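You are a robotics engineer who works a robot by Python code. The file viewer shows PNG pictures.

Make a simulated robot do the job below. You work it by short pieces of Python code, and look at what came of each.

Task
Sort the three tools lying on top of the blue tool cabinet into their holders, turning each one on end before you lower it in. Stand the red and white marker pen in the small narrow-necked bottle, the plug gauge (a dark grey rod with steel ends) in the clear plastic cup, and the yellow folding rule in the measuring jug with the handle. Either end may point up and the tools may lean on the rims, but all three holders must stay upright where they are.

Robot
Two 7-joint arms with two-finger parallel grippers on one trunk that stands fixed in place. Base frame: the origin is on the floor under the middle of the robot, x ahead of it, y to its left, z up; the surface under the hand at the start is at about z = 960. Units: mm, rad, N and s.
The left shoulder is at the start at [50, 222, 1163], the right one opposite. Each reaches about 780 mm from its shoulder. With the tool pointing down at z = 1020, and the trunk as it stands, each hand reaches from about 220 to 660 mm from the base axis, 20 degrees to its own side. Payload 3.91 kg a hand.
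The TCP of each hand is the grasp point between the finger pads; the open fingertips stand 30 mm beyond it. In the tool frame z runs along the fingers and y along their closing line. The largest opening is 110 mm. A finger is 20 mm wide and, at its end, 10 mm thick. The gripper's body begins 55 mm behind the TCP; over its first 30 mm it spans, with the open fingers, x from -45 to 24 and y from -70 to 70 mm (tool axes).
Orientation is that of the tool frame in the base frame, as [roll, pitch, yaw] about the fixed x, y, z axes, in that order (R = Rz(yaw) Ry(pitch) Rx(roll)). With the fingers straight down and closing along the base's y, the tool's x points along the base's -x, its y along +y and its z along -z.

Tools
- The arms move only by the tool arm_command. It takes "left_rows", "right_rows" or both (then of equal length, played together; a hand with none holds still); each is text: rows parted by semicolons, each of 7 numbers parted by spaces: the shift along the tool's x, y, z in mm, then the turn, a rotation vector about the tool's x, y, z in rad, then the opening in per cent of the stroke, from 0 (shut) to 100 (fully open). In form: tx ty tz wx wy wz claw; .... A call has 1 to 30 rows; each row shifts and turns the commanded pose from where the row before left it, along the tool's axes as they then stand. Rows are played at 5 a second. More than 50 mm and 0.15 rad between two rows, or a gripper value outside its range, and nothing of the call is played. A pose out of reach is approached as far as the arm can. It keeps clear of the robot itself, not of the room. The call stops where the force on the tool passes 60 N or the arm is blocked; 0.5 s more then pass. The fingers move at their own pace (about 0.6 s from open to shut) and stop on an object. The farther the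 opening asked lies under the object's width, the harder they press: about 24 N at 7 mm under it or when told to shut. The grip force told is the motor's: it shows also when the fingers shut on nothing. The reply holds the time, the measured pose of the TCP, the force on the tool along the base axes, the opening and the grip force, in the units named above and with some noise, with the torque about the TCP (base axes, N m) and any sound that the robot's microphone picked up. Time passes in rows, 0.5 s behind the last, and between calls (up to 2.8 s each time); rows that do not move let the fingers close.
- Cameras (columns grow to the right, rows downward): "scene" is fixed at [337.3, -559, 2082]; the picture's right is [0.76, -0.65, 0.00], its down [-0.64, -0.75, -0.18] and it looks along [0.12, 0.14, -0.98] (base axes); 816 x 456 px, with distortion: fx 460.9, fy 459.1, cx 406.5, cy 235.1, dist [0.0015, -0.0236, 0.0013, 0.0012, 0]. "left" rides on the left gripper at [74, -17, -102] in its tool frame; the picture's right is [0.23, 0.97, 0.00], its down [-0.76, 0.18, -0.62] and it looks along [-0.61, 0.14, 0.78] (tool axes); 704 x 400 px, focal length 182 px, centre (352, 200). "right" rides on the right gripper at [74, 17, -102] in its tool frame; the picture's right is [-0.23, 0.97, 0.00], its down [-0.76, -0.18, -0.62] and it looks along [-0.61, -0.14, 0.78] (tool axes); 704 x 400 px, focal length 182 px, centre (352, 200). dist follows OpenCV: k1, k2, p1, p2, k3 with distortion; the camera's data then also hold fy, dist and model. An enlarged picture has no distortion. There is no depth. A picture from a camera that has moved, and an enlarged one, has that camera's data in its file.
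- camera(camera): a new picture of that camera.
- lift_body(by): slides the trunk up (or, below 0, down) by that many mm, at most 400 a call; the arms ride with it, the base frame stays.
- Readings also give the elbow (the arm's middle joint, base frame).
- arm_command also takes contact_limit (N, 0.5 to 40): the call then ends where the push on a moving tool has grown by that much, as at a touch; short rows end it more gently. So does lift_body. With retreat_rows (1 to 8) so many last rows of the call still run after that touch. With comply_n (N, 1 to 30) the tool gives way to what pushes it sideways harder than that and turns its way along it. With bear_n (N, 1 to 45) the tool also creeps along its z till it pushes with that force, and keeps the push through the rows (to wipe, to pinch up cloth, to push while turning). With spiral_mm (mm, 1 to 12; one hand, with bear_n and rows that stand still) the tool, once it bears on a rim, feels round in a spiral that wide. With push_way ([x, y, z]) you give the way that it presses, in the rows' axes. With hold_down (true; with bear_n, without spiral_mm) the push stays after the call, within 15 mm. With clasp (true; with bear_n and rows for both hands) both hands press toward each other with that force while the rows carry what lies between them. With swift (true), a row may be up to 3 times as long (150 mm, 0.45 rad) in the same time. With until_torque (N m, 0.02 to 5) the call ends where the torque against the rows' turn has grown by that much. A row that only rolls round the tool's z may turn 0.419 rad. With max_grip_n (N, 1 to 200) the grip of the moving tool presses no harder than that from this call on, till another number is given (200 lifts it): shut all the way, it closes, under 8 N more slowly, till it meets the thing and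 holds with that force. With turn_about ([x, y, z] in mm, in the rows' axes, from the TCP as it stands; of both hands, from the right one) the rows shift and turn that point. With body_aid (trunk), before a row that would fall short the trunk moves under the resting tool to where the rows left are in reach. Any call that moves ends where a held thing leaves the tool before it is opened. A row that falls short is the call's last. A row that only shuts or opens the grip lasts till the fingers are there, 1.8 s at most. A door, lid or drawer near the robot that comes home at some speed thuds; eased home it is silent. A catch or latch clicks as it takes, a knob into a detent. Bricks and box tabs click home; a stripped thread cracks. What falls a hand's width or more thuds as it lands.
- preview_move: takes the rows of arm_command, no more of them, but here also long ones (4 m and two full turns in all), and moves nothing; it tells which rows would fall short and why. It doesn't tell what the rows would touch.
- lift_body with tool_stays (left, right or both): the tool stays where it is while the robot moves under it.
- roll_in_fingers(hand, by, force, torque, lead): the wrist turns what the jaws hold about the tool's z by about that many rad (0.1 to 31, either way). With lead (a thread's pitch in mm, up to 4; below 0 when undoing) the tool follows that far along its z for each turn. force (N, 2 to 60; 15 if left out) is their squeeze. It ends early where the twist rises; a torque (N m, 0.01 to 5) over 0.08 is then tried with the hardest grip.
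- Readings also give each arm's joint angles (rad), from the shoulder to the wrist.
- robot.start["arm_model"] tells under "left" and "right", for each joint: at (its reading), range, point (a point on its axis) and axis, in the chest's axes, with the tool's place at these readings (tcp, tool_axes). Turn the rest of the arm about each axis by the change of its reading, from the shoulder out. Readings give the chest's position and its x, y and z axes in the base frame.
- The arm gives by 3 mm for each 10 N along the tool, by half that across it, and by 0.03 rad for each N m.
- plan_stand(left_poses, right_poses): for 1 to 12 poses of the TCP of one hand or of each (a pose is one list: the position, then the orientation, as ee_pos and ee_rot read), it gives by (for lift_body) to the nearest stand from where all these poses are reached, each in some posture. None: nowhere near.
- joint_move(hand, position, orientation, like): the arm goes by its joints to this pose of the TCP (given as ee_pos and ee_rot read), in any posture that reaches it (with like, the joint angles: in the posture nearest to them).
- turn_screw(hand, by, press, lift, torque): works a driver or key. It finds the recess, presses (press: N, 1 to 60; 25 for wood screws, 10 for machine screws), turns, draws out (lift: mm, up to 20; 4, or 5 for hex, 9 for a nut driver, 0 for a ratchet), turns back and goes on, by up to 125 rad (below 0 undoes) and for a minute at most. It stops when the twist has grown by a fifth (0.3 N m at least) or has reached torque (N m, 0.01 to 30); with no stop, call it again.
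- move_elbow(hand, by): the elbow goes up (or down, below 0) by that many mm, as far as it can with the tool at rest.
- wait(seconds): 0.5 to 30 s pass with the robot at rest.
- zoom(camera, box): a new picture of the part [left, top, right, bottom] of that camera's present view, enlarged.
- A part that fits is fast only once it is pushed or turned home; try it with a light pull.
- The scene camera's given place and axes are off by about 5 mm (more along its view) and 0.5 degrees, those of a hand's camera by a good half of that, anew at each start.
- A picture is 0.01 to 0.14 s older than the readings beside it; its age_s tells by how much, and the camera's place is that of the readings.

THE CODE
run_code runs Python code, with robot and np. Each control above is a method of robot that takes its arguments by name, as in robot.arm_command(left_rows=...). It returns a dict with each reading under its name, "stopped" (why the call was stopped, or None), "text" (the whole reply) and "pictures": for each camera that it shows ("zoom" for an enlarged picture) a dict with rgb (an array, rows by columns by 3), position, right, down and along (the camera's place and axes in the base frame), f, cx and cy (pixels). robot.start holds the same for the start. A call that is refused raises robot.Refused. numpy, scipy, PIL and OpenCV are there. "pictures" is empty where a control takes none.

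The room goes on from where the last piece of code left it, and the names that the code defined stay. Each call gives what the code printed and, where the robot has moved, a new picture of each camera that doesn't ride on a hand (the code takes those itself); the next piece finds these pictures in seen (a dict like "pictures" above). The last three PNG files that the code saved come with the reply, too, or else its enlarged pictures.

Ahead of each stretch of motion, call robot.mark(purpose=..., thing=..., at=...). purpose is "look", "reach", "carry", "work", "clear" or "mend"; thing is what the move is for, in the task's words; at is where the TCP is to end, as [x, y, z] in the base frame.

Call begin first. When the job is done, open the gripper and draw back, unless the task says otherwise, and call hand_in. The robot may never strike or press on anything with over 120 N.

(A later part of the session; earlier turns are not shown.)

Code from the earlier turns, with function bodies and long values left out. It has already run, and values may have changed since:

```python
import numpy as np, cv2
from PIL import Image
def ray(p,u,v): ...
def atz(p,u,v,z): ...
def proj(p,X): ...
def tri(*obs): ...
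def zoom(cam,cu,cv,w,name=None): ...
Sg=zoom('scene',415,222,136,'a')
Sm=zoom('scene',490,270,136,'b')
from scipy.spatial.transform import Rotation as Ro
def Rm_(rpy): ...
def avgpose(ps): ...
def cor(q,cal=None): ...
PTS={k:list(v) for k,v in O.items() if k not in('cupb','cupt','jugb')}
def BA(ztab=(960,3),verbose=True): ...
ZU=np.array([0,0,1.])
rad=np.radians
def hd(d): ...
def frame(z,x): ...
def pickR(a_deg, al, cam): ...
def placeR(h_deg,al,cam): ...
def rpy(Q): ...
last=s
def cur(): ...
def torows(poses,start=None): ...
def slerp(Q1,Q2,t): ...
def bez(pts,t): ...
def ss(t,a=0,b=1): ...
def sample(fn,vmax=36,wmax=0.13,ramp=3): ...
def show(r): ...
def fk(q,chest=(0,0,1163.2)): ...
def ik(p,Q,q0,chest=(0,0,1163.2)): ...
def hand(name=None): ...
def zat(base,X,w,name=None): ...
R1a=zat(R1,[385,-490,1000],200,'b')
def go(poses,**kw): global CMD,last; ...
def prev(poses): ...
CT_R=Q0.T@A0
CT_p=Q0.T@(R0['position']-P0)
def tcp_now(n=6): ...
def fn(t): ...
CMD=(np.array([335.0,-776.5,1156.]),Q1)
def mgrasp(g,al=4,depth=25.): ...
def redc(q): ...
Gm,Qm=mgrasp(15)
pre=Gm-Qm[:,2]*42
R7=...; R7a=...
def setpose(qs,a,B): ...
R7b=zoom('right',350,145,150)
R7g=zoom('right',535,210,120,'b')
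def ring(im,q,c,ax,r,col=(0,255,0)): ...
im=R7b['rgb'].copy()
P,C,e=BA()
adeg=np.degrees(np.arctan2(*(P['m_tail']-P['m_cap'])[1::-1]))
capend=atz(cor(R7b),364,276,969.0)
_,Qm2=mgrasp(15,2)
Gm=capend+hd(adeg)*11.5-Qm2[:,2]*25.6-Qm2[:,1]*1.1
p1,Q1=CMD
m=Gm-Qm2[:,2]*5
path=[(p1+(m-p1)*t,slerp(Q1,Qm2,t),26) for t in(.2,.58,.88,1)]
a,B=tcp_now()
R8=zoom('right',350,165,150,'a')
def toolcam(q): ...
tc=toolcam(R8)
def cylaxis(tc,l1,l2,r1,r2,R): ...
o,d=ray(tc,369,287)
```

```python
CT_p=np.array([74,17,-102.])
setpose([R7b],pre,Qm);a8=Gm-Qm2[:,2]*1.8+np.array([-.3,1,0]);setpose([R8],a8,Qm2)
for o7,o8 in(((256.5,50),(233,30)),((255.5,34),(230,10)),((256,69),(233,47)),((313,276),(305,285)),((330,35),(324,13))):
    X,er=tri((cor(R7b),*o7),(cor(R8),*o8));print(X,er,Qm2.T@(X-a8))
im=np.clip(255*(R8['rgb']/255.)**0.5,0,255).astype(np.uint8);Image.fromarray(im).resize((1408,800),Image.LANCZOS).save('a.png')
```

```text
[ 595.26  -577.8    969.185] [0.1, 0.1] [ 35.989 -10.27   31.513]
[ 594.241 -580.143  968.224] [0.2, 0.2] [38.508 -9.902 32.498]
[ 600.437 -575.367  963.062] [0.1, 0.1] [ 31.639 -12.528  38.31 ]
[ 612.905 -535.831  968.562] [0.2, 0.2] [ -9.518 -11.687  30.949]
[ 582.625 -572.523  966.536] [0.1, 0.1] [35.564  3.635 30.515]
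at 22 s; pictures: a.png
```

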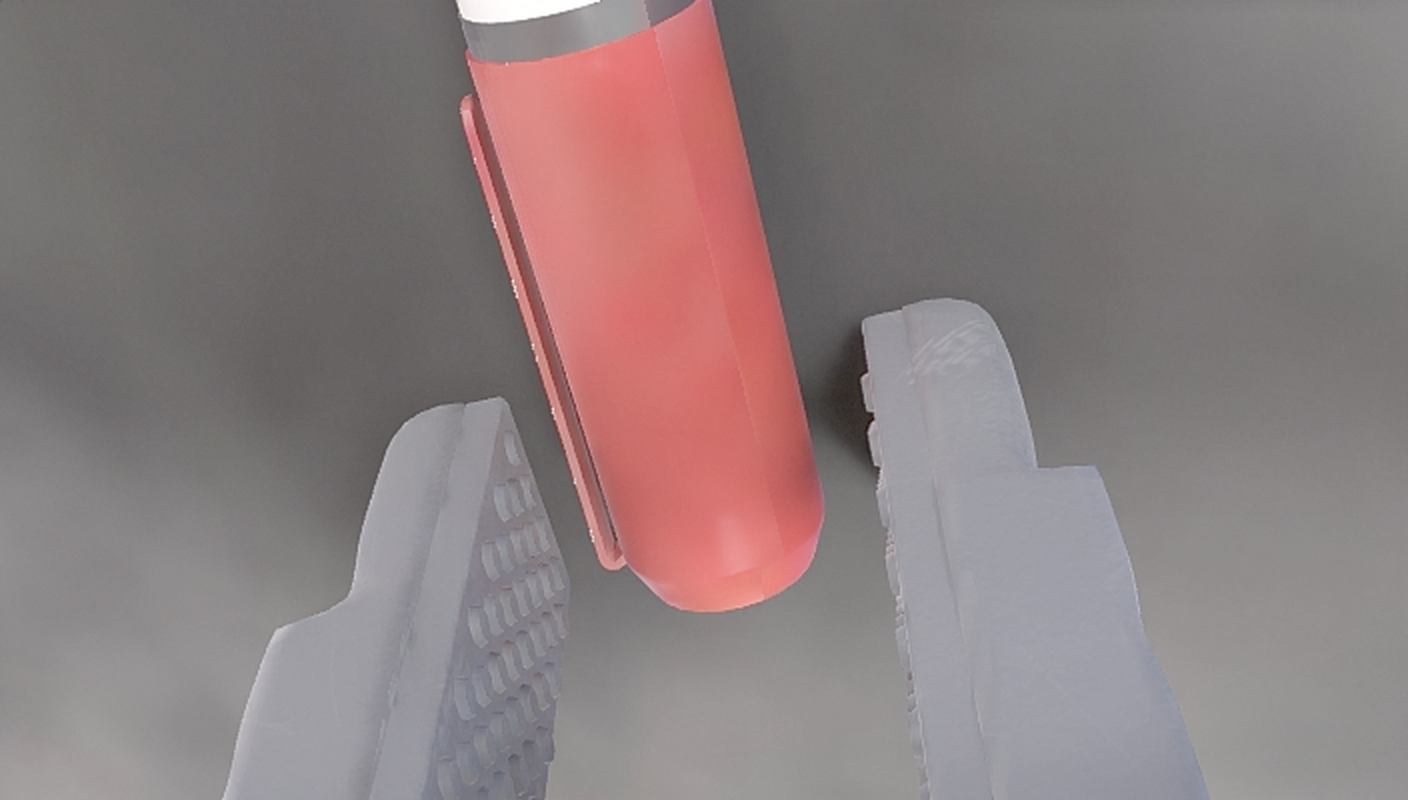

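```python
CMD=(a8,Qm2);p1=a8+Qm2[:,2]*2.0-Qm2[:,1]*0.6+Qm2[:,0]*1.0
go([(p1,Qm2,22)]*4)
print(last['text'])
R9=zoom('right',350,165,150,'a')
```

```text
stopped None | {'clock': 22.6, 'right_ee_pos': [593.3, -537.1, 995.1], 'right_ee_rot': [-2.884, -0.034, -1.939], 'right_ft_force': [-0.4, 1.7, 2.9], 'right_mean force': [-0.86, 1.34, 3.09], 'right_wrist_torque': [0.08, 0.05, -0.02], 'right_width': 24.8, 'right_gripper_force': 0.7, 'right_joint angles': [1.658, 0.312, 1.799, 0.452, 1.372, 1.286, 1.173], 'right_elbow': [328.1, -334.2, 1181.8], 'chest position': [-0.8, 1.7, 1162.8]}
clock: 22.6
left_ee_pos: [277.4, -27.3, 1295.8]
left_ee_rot: [-3.141, 0.002, 3.14]
left_ft_force: [0.5, -1.0, -0.1]
left_mean force: [-0.44, -0.14, 0.0]
left_wrist_torque: [0.0, 0.01, 0.01]
left_width: 109.8
left_gripper_force: 0.1
left_joint angles: [2.339, 0.119, -1.325, 1.436, -0.806, 1.923, -1.58]
left_elbow: [260.5, 238.4, 1377.4]
right_ee_pos: [593.3, -537.1, 995.1]
right_ee_rot: [-2.884, -0.034, -1.939]
right_ft_force: [-0.4, 1.7, 2.9]
right_mean force: [-0.86, 1.34, 3.09]
right_wrist_torque: [0.08, 0.05, -0.02]
right_width: 24.8
right_gripper_force: 0.7
right_joint angles: [1.658, 0.312, 1.799, 0.452, 1.372, 1.286, 1.173]
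right_elbow: [328.1, -334.2, 1181.8]
right joints allow a turn about the tool's z of: [1.745, -4.189]
trunk travel left (down, up): [-405.0, 77.0]
chest position: [-0.8, 1.7, 1162.8]
chest axes: [[1.0, 0.0, 0.0004], [0.0, 1.0, -0.0004], [-0.0004, 0.0004, 1.0]]
at 23 s; pictures: scene, a.png
```

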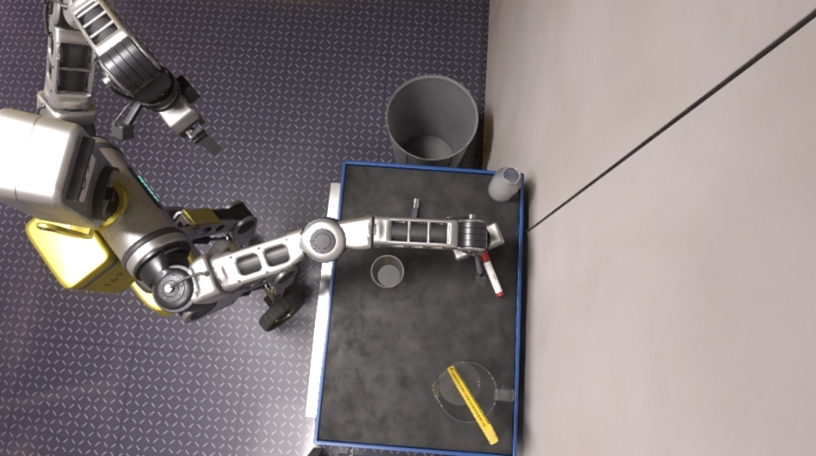

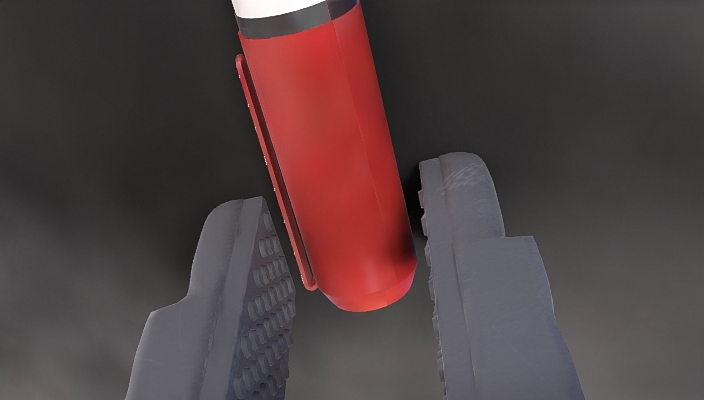

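```python
p1,Q1=CMD
go([(p1,Q1,0)],max_grip_n=14)
R10=zoom('right',350,165,150,'a');R10f=hand('b')
```

```text
stopped None | {'clock': 23.2, 'right_ee_pos': [593.4, -538.2, 994.7], 'right_ee_rot': [-2.886, -0.034, -1.939], 'right_ft_force': [-0.3, 0.4, 3.8], 'right_mean force': [-0.51, 0.75, 3.14], 'right_wrist_torque': [0.04, -0.01, -0.01], 'right_width': 19.4, 'right_gripper_force': 14.1, 'right_joint angles': [1.655, 0.321, 1.799, 0.435, 1.372, 1.288, 1.182], 'right_elbow': [324.4, -336.0, 1184.2], 'chest position': [-0.8, 1.7, 1162.8]}
at 23 s; pictures: scene, a.png, b.png
```

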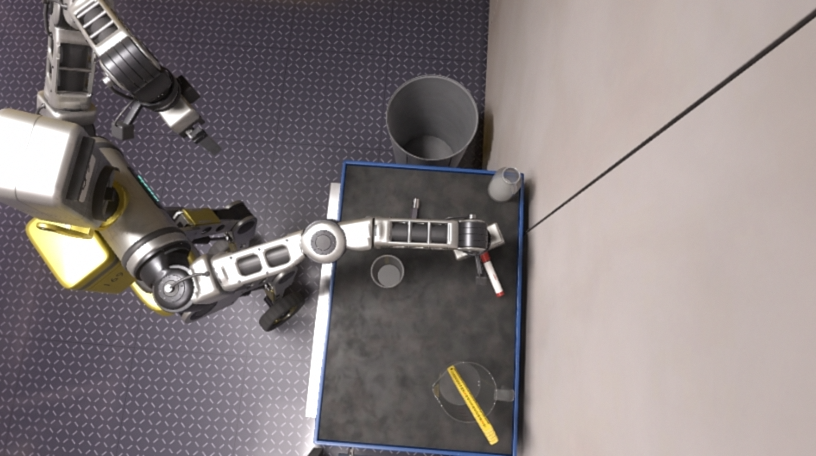

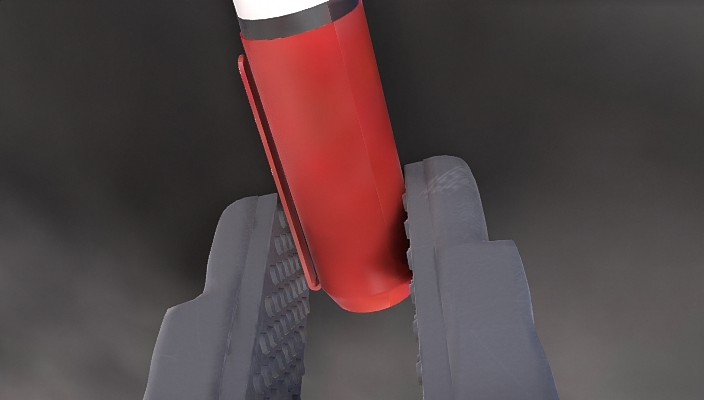

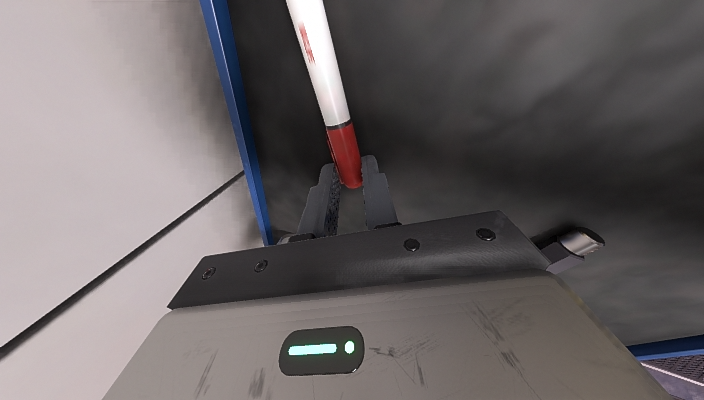

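```python
p1,Q1=CMD
axm=np.array([np.cos(rad(2)),0,np.sin(rad(2))]);MT=np.array([-11,0,26.])+136.5*axm
Bo=np.r_[C['bottle'][:2],0];hb=5;Qb=placeR(hb,2,1)
f0=p1+Q1@MT;f1=Bo+[0,0,1097]
def fn(t):
    Q=slerp(Q1,Qb,ss(t,.05,.92));f=bez([f0,f0+[-22,12,75],f1+[-85,-45,32],f1],t);return f-Q@MT,Q,0
path=sample(fn,vmax=30,wmax=.115,ramp=3)
q=np.array(last['right_joint angles'])
for a,B,w in path:
    f=a+B@MT;q,er=ik(a,B,q);print(a.round(),f.round(),'bottle',round(np.linalg.norm(f[:2]-Bo[:2])),'wrist',(a-190*B[:,2]).round(),round(np.linalg.norm(a-190*B[:,2]-[50,-222,1163])),q.round(2))
print(len(path),prev(path+[(path[-1][0]-[0,0,136],Qb,0)]))
```

```text
[ 591. -537. 1001.] [ 552. -657.  975.] bottle 269 wrist [ 547. -513. 1184.] 577 [1.68 0.28 1.8  0.51 1.37 1.28 1.14]
[ 590. -532. 1017.] [ 551. -652.  990.] bottle 266 wrist [ 545. -510. 1200.] 574 [1.71 0.26 1.79 0.56 1.37 1.3  1.13]
[ 595. -525. 1042.] [ 554. -643. 1007.] bottle 258 wrist [ 541. -511. 1224.] 573 [1.77 0.25 1.8  0.57 1.39 1.33 1.16]
[ 603. -519. 1068.] [ 560. -632. 1022.] bottle 246 wrist [ 536. -516. 1246.] 574 [1.82 0.27 1.83 0.56 1.42 1.35 1.21]
[ 610. -515. 1091.] [ 566. -622. 1033.] bottle 235 wrist [ 530. -521. 1263.] 574 [1.86 0.29 1.85 0.55 1.46 1.35 1.26]
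[ 617. -513. 1111.] [ 573. -613. 1042.] bottle 223 wrist [ 523. -527. 1276.] 574 [1.9  0.3  1.88 0.55 1.5  1.35 1.3 ]
[ 622. -511. 1130.] [ 580. -603. 1051.] bottle 212 wrist [ 516. -533. 1286.] 574 [1.94 0.31 1.91 0.57 1.54 1.34 1.34]
[ 628. -509. 1147.] [ 588. -594. 1058.] bottle 200 wrist [ 509. -538. 1293.] 572 [1.97 0.32 1.94 0.59 1.59 1.32 1.37]
[ 632. -509. 1163.] [ 596. -585. 1065.] bottle 188 wrist [ 502. -542. 1297.] 569 [2.   0.31 1.97 0.63 1.63 1.29 1.38]
[ 636. -508. 1177.] [ 604. -575. 1071.] bottle 175 wrist [ 494. -545. 1298.] 566 [2.03 0.31 2.   0.68 1.68 1.26 1.39]
[ 639. -508. 1190.] [ 613. -566. 1077.] bottle 162 wrist [ 488. -547. 1297.] 561 [2.07 0.3  2.04 0.73 1.74 1.23 1.39]
[ 643. -508. 1201.] [ 623. -556. 1083.] bottle 149 wrist [ 481. -547. 1294.] 556 [2.09 0.29 2.08 0.79 1.8  1.19 1.39]
[ 646. -507. 1211.] [ 633. -546. 1088.] bottle 134 wrist [ 476. -545. 1288.] 550 [2.12 0.28 2.12 0.86 1.87 1.15 1.37]
[ 649. -506. 1219.] [ 644. -535. 1093.] bottle 119 wrist [ 473. -542. 1280.] 543 [2.15 0.27 2.16 0.92 1.95 1.12 1.35]
[ 653. -504. 1225.] [ 657. -523. 1097.] bottle 102 wrist [ 472. -536. 1271.] 536 [2.17 0.26 2.21 0.97 2.03 1.08 1.31]
[ 659. -500. 1229.] [ 672. -510. 1101.] bottle 82 wrist [ 474. -526. 1259.] 530 [2.18 0.25 2.26 1.02 2.13 1.03 1.27]
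[ 671. -491. 1231.] [ 693. -493. 1104.] bottle 55 wrist [ 482. -512. 1245.] 527 [2.17 0.23 2.32 1.05 2.25 0.98 1.23]
[ 692. -477. 1229.] [ 719. -475. 1102.] bottle 23 wrist [ 503. -493. 1235.] 533 [2.13 0.21 2.37 1.   2.33 0.92 1.22]
[ 707. -468. 1225.] [ 733. -466. 1099.] bottle 7 wrist [ 517. -485. 1232.] 541 [2.09 0.21 2.38 0.94 2.34 0.87 1.24]
[ 712. -465. 1223.] [ 739. -463. 1097.] bottle 0 wrist [ 523. -482. 1230.] 544 [2.08 0.21 2.39 0.91 2.34 0.86 1.24]
20 every row is in reach
at 23 s; pictures: scene
```

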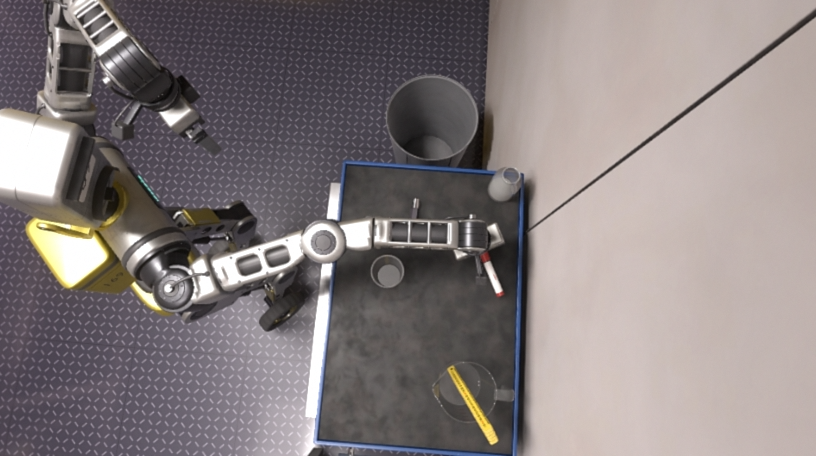

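```python
robot.mark(purpose='carry',thing='red and white marker pen',at=(path[-1][0]-[0,0,133]).tolist())
go(path)
R11=hand();R11a=zoom('right',350,165,150);R11b=zoom('right',320,50,180)
setpose([R11,R11a,R11b],*CMD)
Image.fromarray(np.vstack([R11['rgb'],R11a['rgb']])).save('a.png');Image.fromarray(R11b['rgb']).save('b.png')
S11=zoom('scene',510,180,136,'c');S11['cam']='scene'
```

```text
stopped None | {'clock': 27.7, 'right_ee_pos': [713.4, -464.8, 1220.5], 'right_ee_rot': [3.001, 1.533, 3.09], 'right_ft_force': [0.2, -0.1, -0.2], 'right_wrist_torque': [0.0, 0.02, 0.02], 'right_width': 19.3, 'right_gripper_force': 13.8, 'right_joint angles': [2.023, 0.175, 2.278, 0.897, 2.426, 0.897, 1.302], 'right_elbow': [315.7, -291.1, 1278.7], 'chest position': [-0.1, 0.3, 1164.3]}
at 28 s; pictures: scene, a.png, b.png, c.png
```

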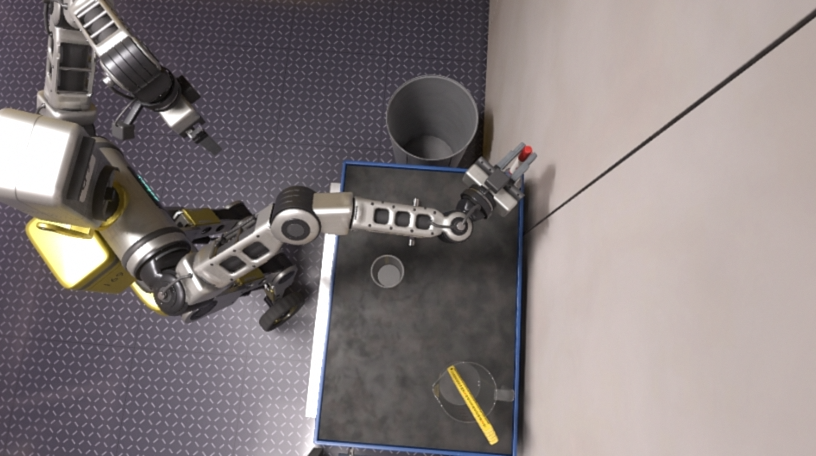

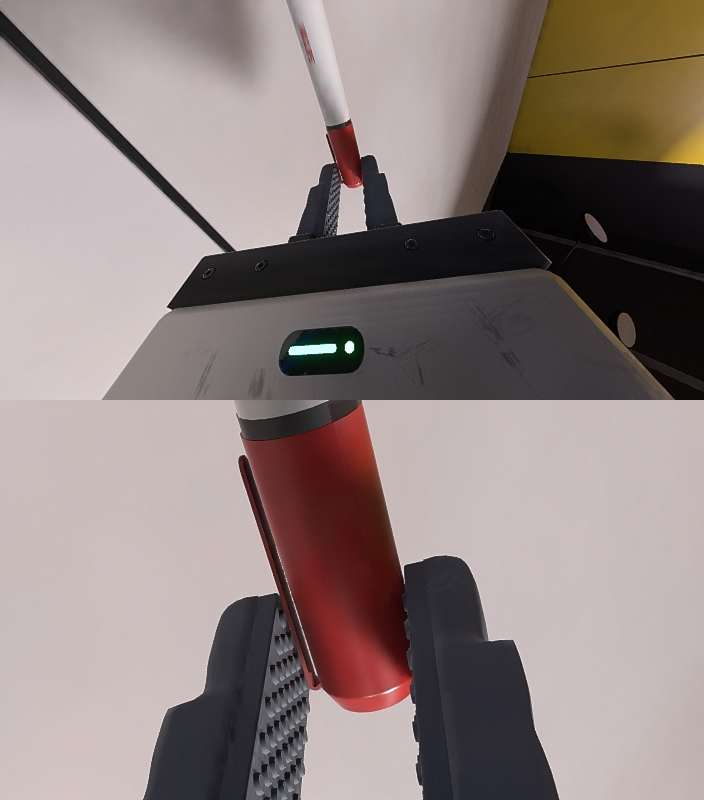

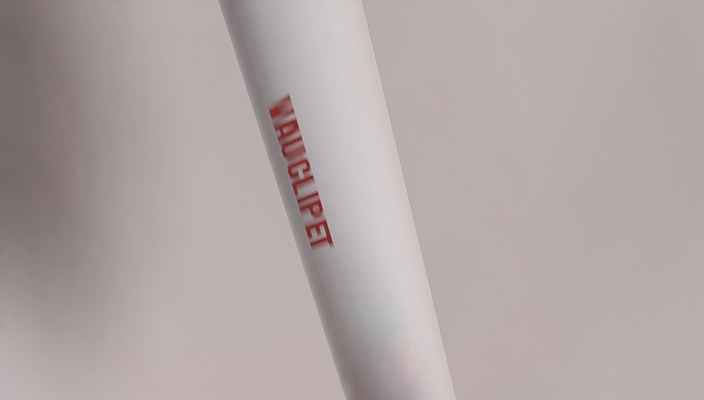

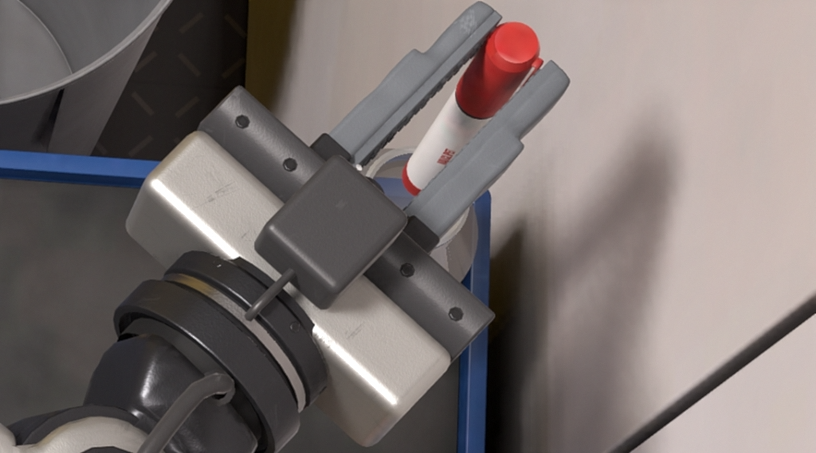

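```python
a,B=CMD;im=S11['rgb'].copy()
ft=a+B@MT;tp=a+B@(MT-136.5*axm)
ring(im,S11,ft,ZU,8.5);ring(im,S11,tp,ZU,7,(0,0,255));ring(im,S11,Bo+[0,0,C['bottle'][2]],ZU,21,(255,255,0))
Image.fromarray(im[0:300,300:600]).resize((1050,1050),Image.LANCZOS).save('a.png')
Image.fromarray(S11['rgb'][130:270,350:490]).resize((840,840),Image.LANCZOS).save('b.png')
print(ft,atz(cor(S11),424,175,ft[2]),tp,atz(cor(S11),516,42,tp[2]))
```

```text
[ 738.674 -462.689 1097.   ] [ 738.239 -460.09  1097.   ] [ 738.674 -462.689 1233.5  ] [ 736.916 -459.832 1233.5  ]
at 28 s; pictures: a.png, b.png
```

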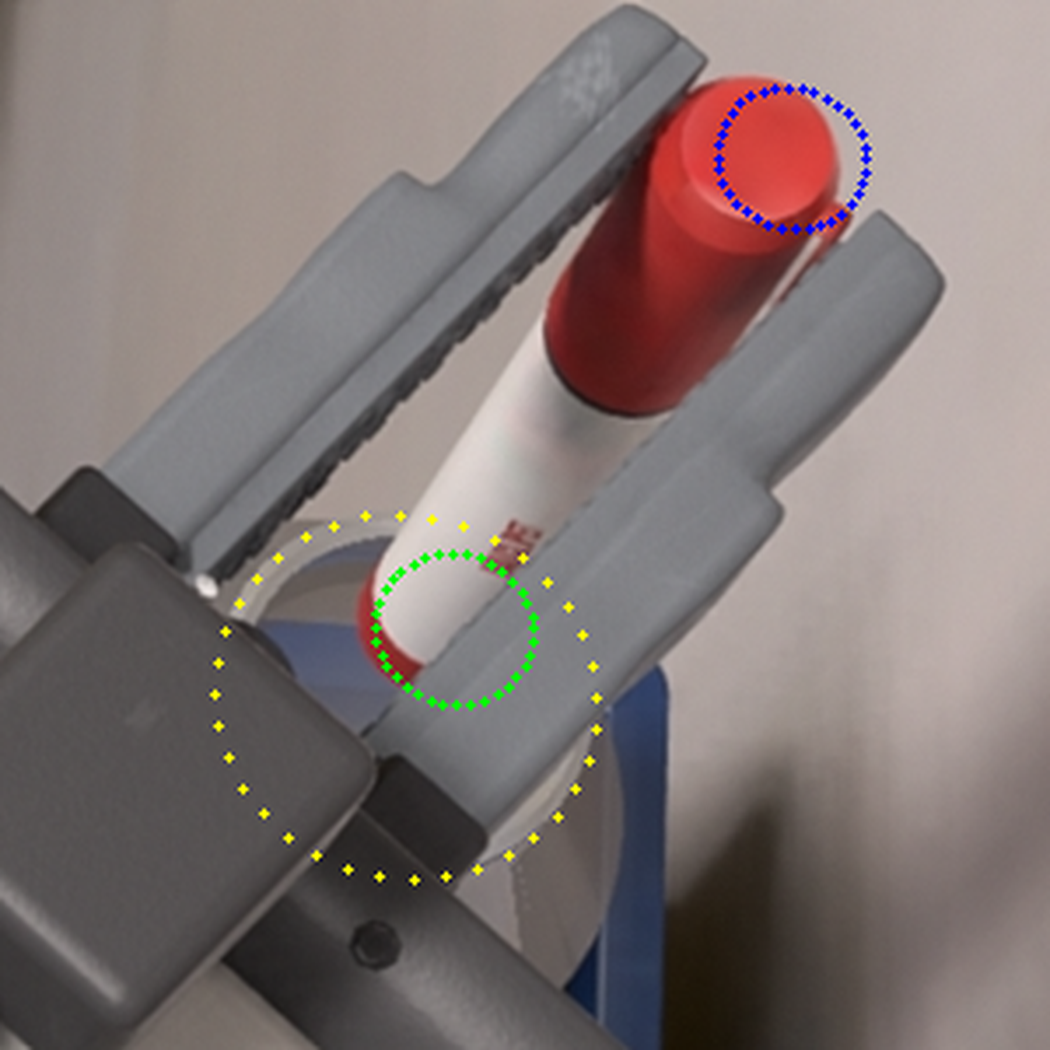

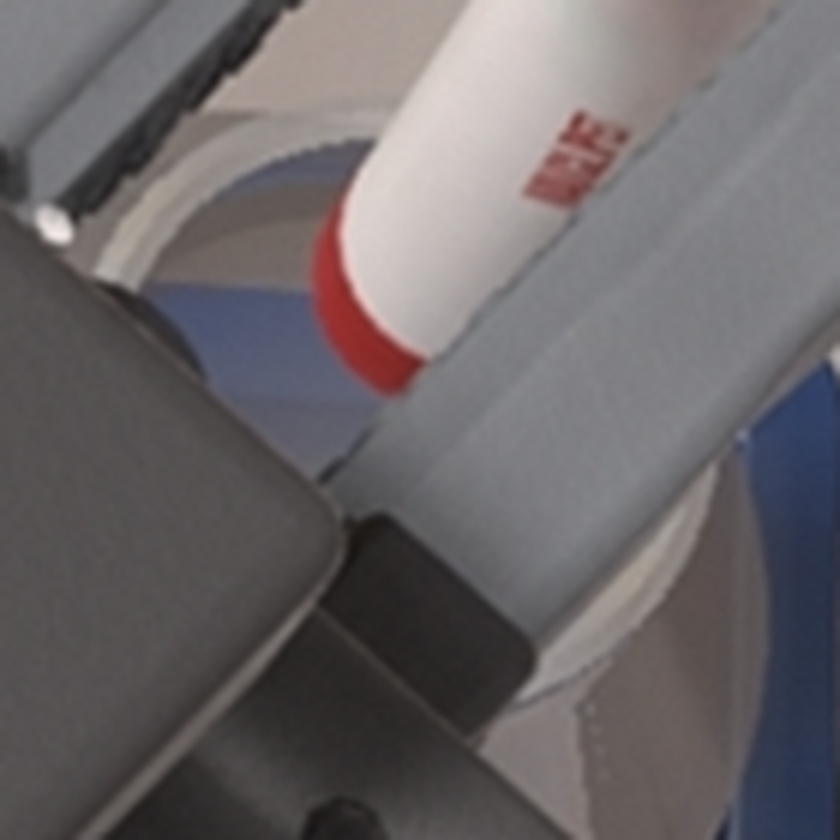

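```python
p1,Q1=CMD
path=sample(lambda t:(p1+np.array([0.5,-2.2,0])*ss(t,0,.15)-ZU*124*t,Q1,0),vmax=18,ramp=3)
pv=prev(path);print(len(path),pv)
go(path)
R12=hand('a');R12a=zoom('right',340,110,350,'b');setpose([R12,R12a],*CMD)
```

```text
10 every row is in reach
stopped None | {'clock': 30.0, 'right_ee_pos': [713.3, -468.7, 1097.1], 'right_ee_rot': [3.02, 1.533, 3.11], 'right_ft_force': [1.0, 1.0, 0.8], 'right_wrist_torque': [0.0, 0.03, 0.0], 'right_width': 19.3, 'right_gripper_force': 13.5, 'right_joint angles': [1.799, 0.223, 2.384, 0.88, 2.635, 0.963, 1.051], 'right_elbow': [330.9, -301.7, 1214.1], 'chest position': [-0.1, 0.3, 1164.3]}
at 30 s; pictures: scene, a.png, b.png
```

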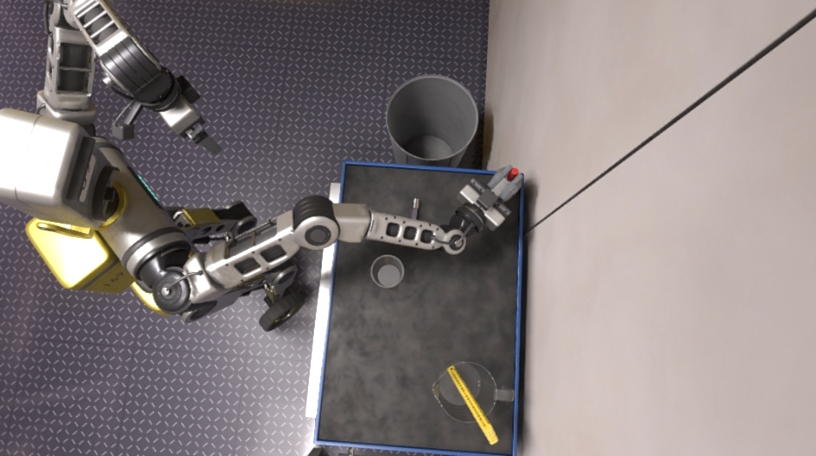

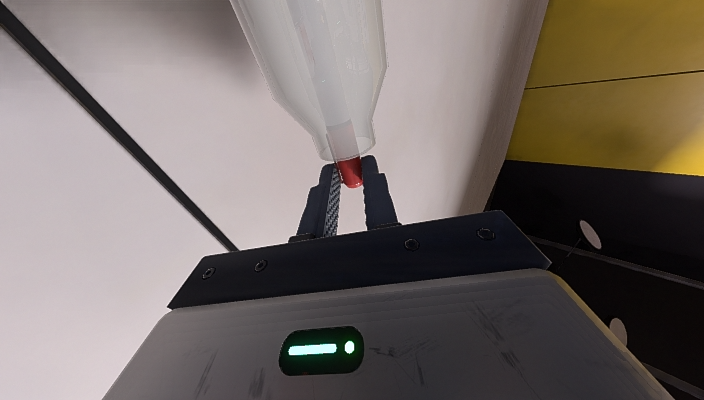

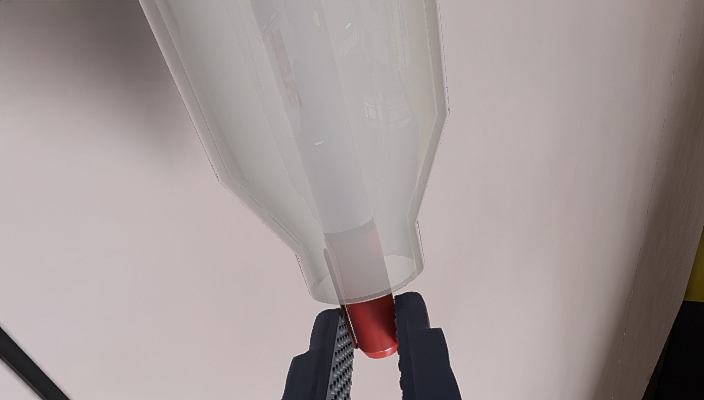

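```python
p1,Q1=CMD
go([(p1-ZU*1.5*i,Q1,0) for i in range(1,10)],contact_limit=2)
a,B=cur();print(a+B@MT)
R13=zoom('right',350,150,200,'a')
Sg2=zoom('scene',415,222,136,'b')
```

```text
stopped stopped in row 8 (right hand): the force on the tool changed by as much as was asked; the commanded pose now lies on the row's line, as far along as the tool got | {'clock': 32.2, 'right_ee_pos': [713.6, -468.0, 1089.1], 'right_ee_rot': [3.013, 1.533, 3.101], 'right_ft_force': [0.7, -0.1, 0.5], 'right_wrist_torque': [0.02, -0.02, -0.04], 'right_width': 19.3, 'right_gripper_force': 13.7, 'right_joint angles': [1.787, 0.225, 2.391, 0.88, 2.648, 0.969, 1.037], 'right_elbow': [335.3, -304.0, 1212.3], 'chest position': [-0.2, 0.4, 1164.2]}
["stopped in row 8 (right hand): the force on the tool changed by as much as was asked; the commanded pose now lies on the row's line, as far along as the tool got"]
[ 739.488 -465.103  962.62 ]
at 32 s; pictures: scene, a.png, b.png
```

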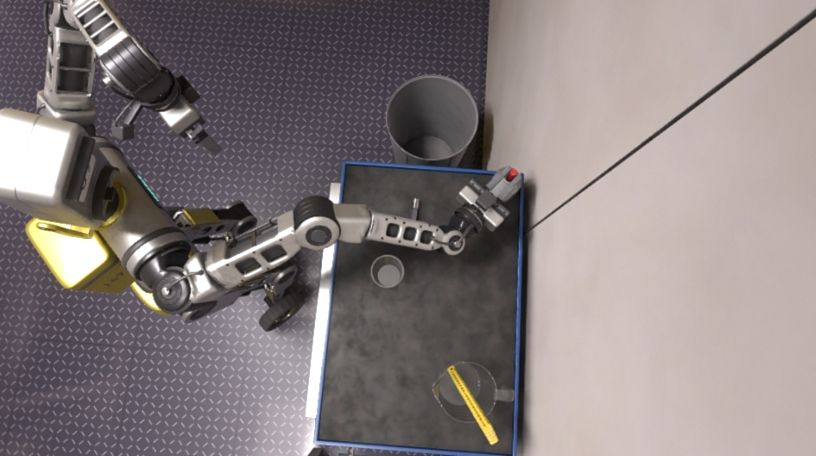

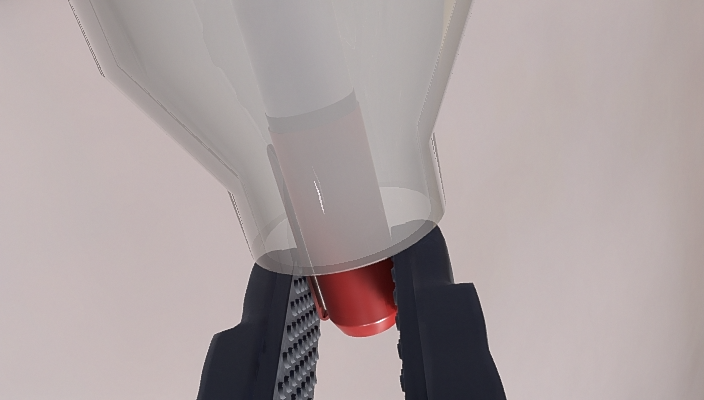

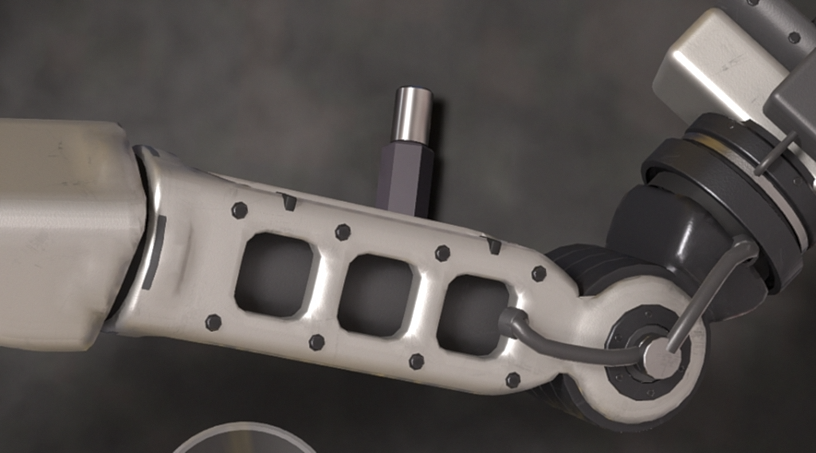

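```python
CMD=(np.r_[p1[:2],1090.0],Q1);p1,Q1=CMD
gd=P['g_short']-P['g_long'];gdeg=np.degrees(np.arctan2(gd[1],gd[0]));print(np.linalg.norm(gd),gdeg)
for uv in[(414,87),(410,143),(386,331),(383,368)]:print((atz(cor(Sg),*uv,969.3)-P['g_long'])@hd(gdeg))
for uv in[(394,112),(432,115),(375,230),(426,233)]:print((atz(cor(Sg),*uv,969.3)-P['g_long'])@hd(gdeg+90))
alg=8;Qg=pickR(gdeg,alg,1);cg=P['g_long']+hd(gdeg)*10.5;cg[2]=969.3;Gg=cg-Qg[:,2]*23.5
b=p1-Q1[:,2]*32+ZU*14;preg=Gg-Qg[:,2]*42
pathg=sample(lambda t:(bez([b,b+[-60,5,30],preg-Qg[:,2]*70,preg],t),slerp(Q1,Qg,ss(t,0,.97)),33),vmax=34,wmax=.135,ramp=2.5)
q=np.array(last['right_joint angles'])
for a,B,w in pathg:
    f=a+B[:,2]*30;q,er=ik(a,B,q);print(f.round(),'bottle',round(np.linalg.norm(f[:2]-Bo[:2])),'cam',(a+B@CT_p).round(),'wrist',(a-190*B[:,2]).round(),q.round(2))
print(len(pathg),prev([(b,Q1,33)]+pathg+[(Gg,Qg,33)]))
Cu=np.r_[C['cup'][:2],0];axg=np.array([np.cos(rad(alg)),0,np.sin(rad(alg))]);GT=np.array([0,0,23.5])+109.5*axg
qg=q
for hc in(-5,5,15,25,35,43):
    Qc=placeR(hc,alg,1);hv=Cu+ZU*1080-Qc@GT
    sq=[(Gg,Qg,33),((Gg+hv)/2+[20,20,50],slerp(Qg,Qc,.5),0),(hv,Qc,0),(hv-ZU*120,Qc,0),(hv-ZU*100-Qc[:,2]*40,Qc,0)]
    q=qg;o=[]
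    for a,B,w in sq:q,er=ik(a,B,q);o.append(q)
    print(hc,prev([(b,Q1,33)]+pathg+sq),o[2].round(2),o[3].round(2),fk(o[3])[2][3].round())
```

```text
120.14376565956266 -136.77443238946393
-0.11568916297476352
24.149800204981574
104.70554820546813
120.23367516168523
-7.080817112968114
8.890175547675435
-9.535407009901688
11.675353829077691
[ 702. -466. 1108.] bottle 36 cam [ 566. -461. 1040.] wrist [ 484. -486. 1118.] [1.93 0.16 2.35 1.18 2.62 1.11 0.99]
[ 686. -458. 1110.] bottle 53 cam [ 545. -459. 1053.] wrist [ 469. -483. 1138.] [1.99 0.12 2.3  1.28 2.53 1.14 1.02]
[ 671. -447. 1109.] bottle 69 cam [ 525. -457. 1068.] wrist [ 460. -478. 1163.] [2.03 0.06 2.24 1.34 2.39 1.14 1.08]
[ 659. -437. 1105.] bottle 83 cam [ 510. -454. 1083.] wrist [ 457. -472. 1185.] [2.06 0.01 2.18 1.37 2.25 1.14 1.16]
[ 649. -428. 1101.] bottle 97 cam [ 498. -450. 1097.] wrist [ 459. -465. 1206.] [ 2.07 -0.03  2.13  1.38  2.11  1.15  1.23]
[ 639. -418. 1096.] bottle 110 cam [ 490. -446. 1111.] wrist [ 464. -456. 1224.] [ 2.07 -0.07  2.08  1.37  1.97  1.17  1.31]
[ 629. -409. 1091.] bottle 122 cam [ 484. -441. 1124.] wrist [ 472. -446. 1240.] [ 2.06 -0.11  2.03  1.34  1.85  1.21  1.39]
[ 619. -400. 1085.] bottle 135 cam [ 481. -435. 1137.] wrist [ 482. -435. 1253.] [ 2.04 -0.14  1.98  1.31  1.73  1.25  1.46]
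[ 610. -391. 1079.] bottle 147 cam [ 480. -429. 1148.] wrist [ 494. -421. 1263.] [ 2.02 -0.16  1.94  1.26  1.62  1.3   1.52]
[ 600. -383. 1072.] bottle 160 cam [ 481. -421. 1158.] wrist [ 508. -407. 1270.] [ 1.99 -0.19  1.9   1.2   1.52  1.35  1.58]
[ 591. -375. 1065.] bottle 172 cam [ 484. -412. 1166.] wrist [ 523. -391. 1273.] [ 1.96 -0.2   1.87  1.14  1.43  1.41  1.63]
[ 581. -367. 1057.] bottle 184 cam [ 488. -402. 1172.] wrist [ 539. -374. 1272.] [ 1.93 -0.22  1.84  1.07  1.34  1.47  1.67]
[ 572. -359. 1047.] bottle 196 cam [ 494. -391. 1174.] wrist [ 555. -356. 1266.] [ 1.89 -0.23  1.81  1.    1.26  1.53  1.7 ]
[ 562. -351. 1033.] bottle 209 cam [ 501. -379. 1169.] wrist [ 570. -337. 1252.] [ 1.84 -0.24  1.79  0.94  1.19  1.59  1.73]
[ 555. -347. 1014.] bottle 217 cam [ 503. -372. 1155.] wrist [ 577. -326. 1232.] [ 1.8  -0.25  1.79  0.93  1.16  1.6   1.73]
[ 554. -347. 1004.] bottle 218 cam [ 502. -372. 1145.] wrist [ 576. -326. 1222.] [ 1.78 -0.26  1.79  0.95  1.17  1.58  1.73]
16 every row is in reach
-5 every row is in reach [ 2.58 -0.08  1.9   2.42  2.18  1.6   0.77] [2.29 0.24 2.17 2.41 2.39 1.81 0.42] [ 272. -308. 1342.]
5 every row is in reach [2.44 0.   1.8  2.3  2.08 1.84 0.81] [2.18 0.26 2.08 2.29 2.24 1.95 0.47] [ 287. -316. 1318.]
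15 every row is in reach [2.43 0.1  1.8  2.16 1.95 1.95 0.78] [2.19 0.34 2.06 2.15 2.05 1.99 0.45] [ 279. -338. 1315.]
25 every row is in reach [2.47 0.21 1.83 2.01 1.8  1.99 0.74] [2.23 0.42 2.06 2.   1.85 1.98 0.42] [ 265. -361. 1317.]
35 every row is in reach [2.53 0.31 1.9  1.85 1.63 1.99 0.72] [2.29 0.52 2.1  1.84 1.65 1.93 0.43] [ 244. -385. 1320.]
43 every row is in reach [2.57 0.4  1.97 1.72 1.5  1.99 0.73] [2.33 0.6  2.15 1.71 1.49 1.91 0.45] [ 229. -403. 1319.]
at 32 s; pictures: scene
```

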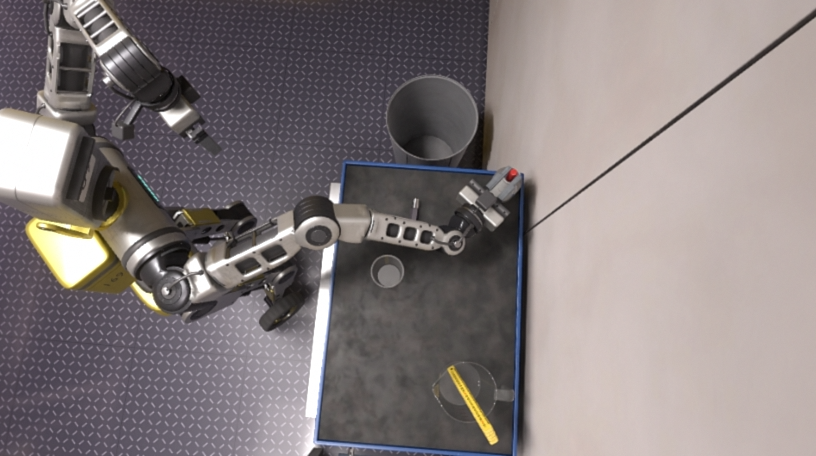

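```python
robot.mark(purpose='clear',thing='red and white marker pen',at=b.tolist())
go([(p1,Q1,27),(p1+(b-p1)*.1,Q1,35),(p1+(b-p1)*.55,Q1,35),(b,Q1,35)],max_grip_n=200)
R14=hand('a')
if not last['stopped']:
    robot.mark(purpose='reach',thing='plug gauge',at=Gg.tolist())
    go([(a,B,31) for a,B,w in pathg])
    R15=hand('b');R15a=zoom('right',350,145,150);setpose([R15,R15a],*CMD)
    im=R15a['rgb'].copy();ring(im,R15a,P['g_long'],hd(gdeg),8);ring(im,R15a,P['g_long']+24.1*hd(gdeg),hd(gdeg),8);Image.fromarray(im).resize((1408,800)).save('c.png')
```

```text
stopped None | {'clock': 33.7, 'right_ee_pos': [682.4, -470.8, 1105.0], 'right_ee_rot': [3.042, 1.535, 3.133], 'right_ft_force': [0.1, -0.2, 0.6], 'right_wrist_torque': [-0.02, 0.03, -0.03], 'right_width': 38.5, 'right_gripper_force': 0.1, 'right_joint angles': [1.899, 0.182, 2.361, 1.112, 2.632, 1.089, 0.997], 'right_elbow': [329.4, -292.2, 1242.4], 'chest position': [-0.1, 0.5, 1164.3]}
stopped None | {'clock': 37.2, 'right_ee_pos': [556.3, -344.6, 1033.3], 'right_ee_rot': [-3.141, -0.139, -2.381], 'right_ft_force': [0.2, 0.6, -0.5], 'right_wrist_torque': [-0.01, -0.03, -0.02], 'right_width': 34.6, 'right_gripper_force': 0.0, 'right_joint angles': [1.785, -0.258, 1.803, 0.942, 1.161, 1.573, 1.724], 'right_elbow': [333.6, -164.6, 1220.8], 'chest position': [-0.1, 0.4, 1164.3]}
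at 37 s; pictures: scene, a.png, b.png, c.png
```

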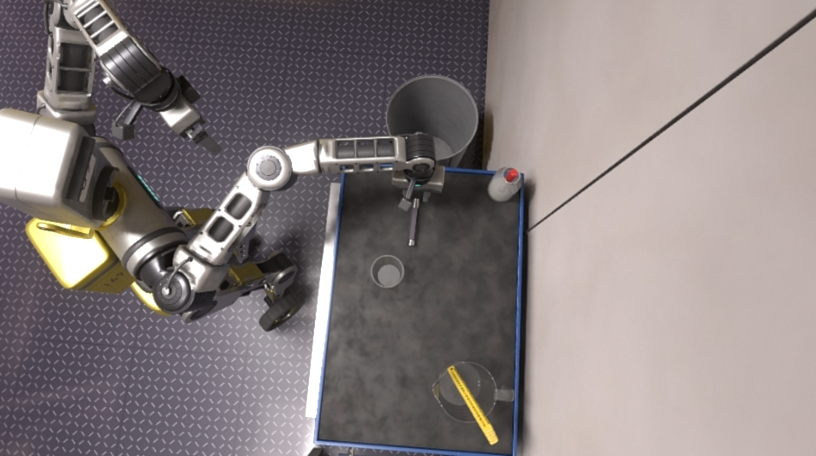

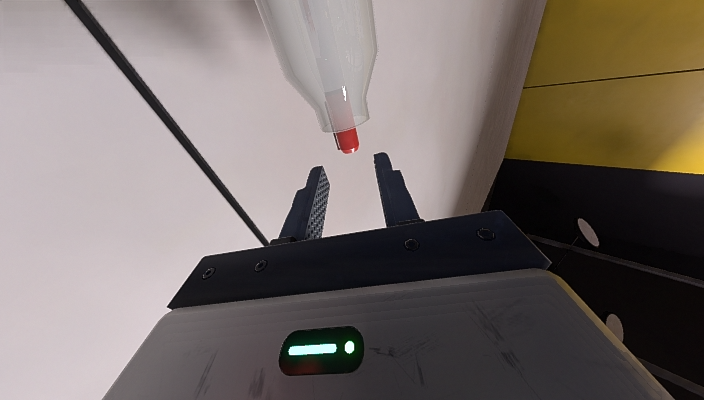

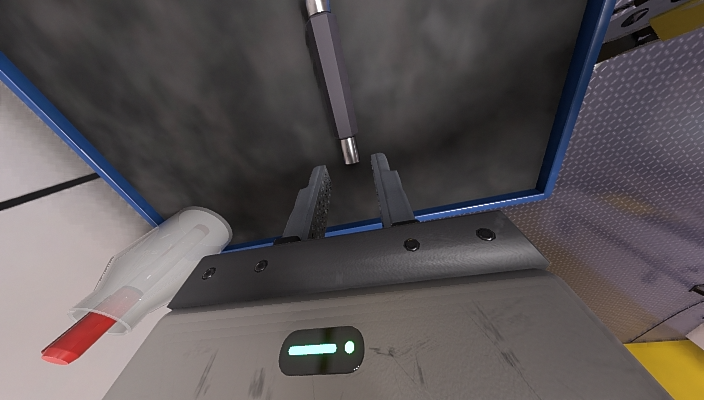

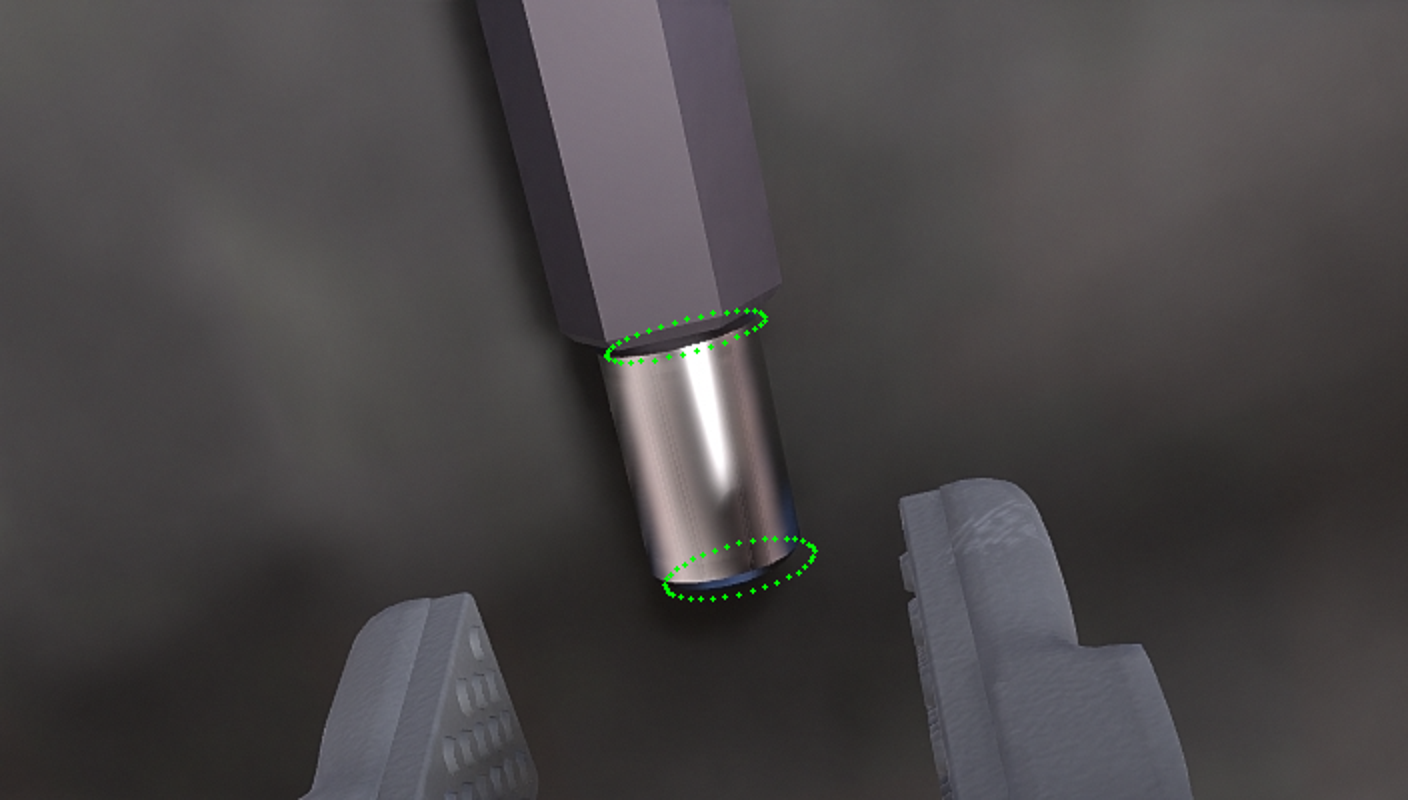

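```python
p1,Q1=CMD;Gg=Gg+hd(gdeg)*1.4-Qg[:,1]*0.7
go([(p1+(Gg-p1)*t,Qg,27) for t in(.15,.47,.78,.95,1)])
R16=zoom('right',350,165,150,'a');tc=toolcam(R16)
im=R16['rgb'].copy();setpose([R16],*CMD)
for x in(-10,10):ring(im,R16,Gg+Qg@(np.array([0,-.6,23.5])+x*axg),hd(gdeg),8)
Image.fromarray(im).resize((1408,800)).save('a.png')
```

```text
stopped None | {'clock': 38.5, 'right_ee_pos': [553.1, -351.7, 990.9], 'right_ee_rot': [-3.141, -0.139, -2.381], 'right_ft_force': [0.0, -0.7, -0.4], 'right_wrist_torque': [-0.01, 0.0, -0.01], 'right_width': 29.7, 'right_gripper_force': 0.0, 'right_joint angles': [1.721, -0.269, 1.82, 1.0, 1.196, 1.491, 1.691], 'right_elbow': [339.2, -161.8, 1202.7], 'chest position': [-0.1, 0.4, 1164.3]}
at 39 s; pictures: scene, a.png
```

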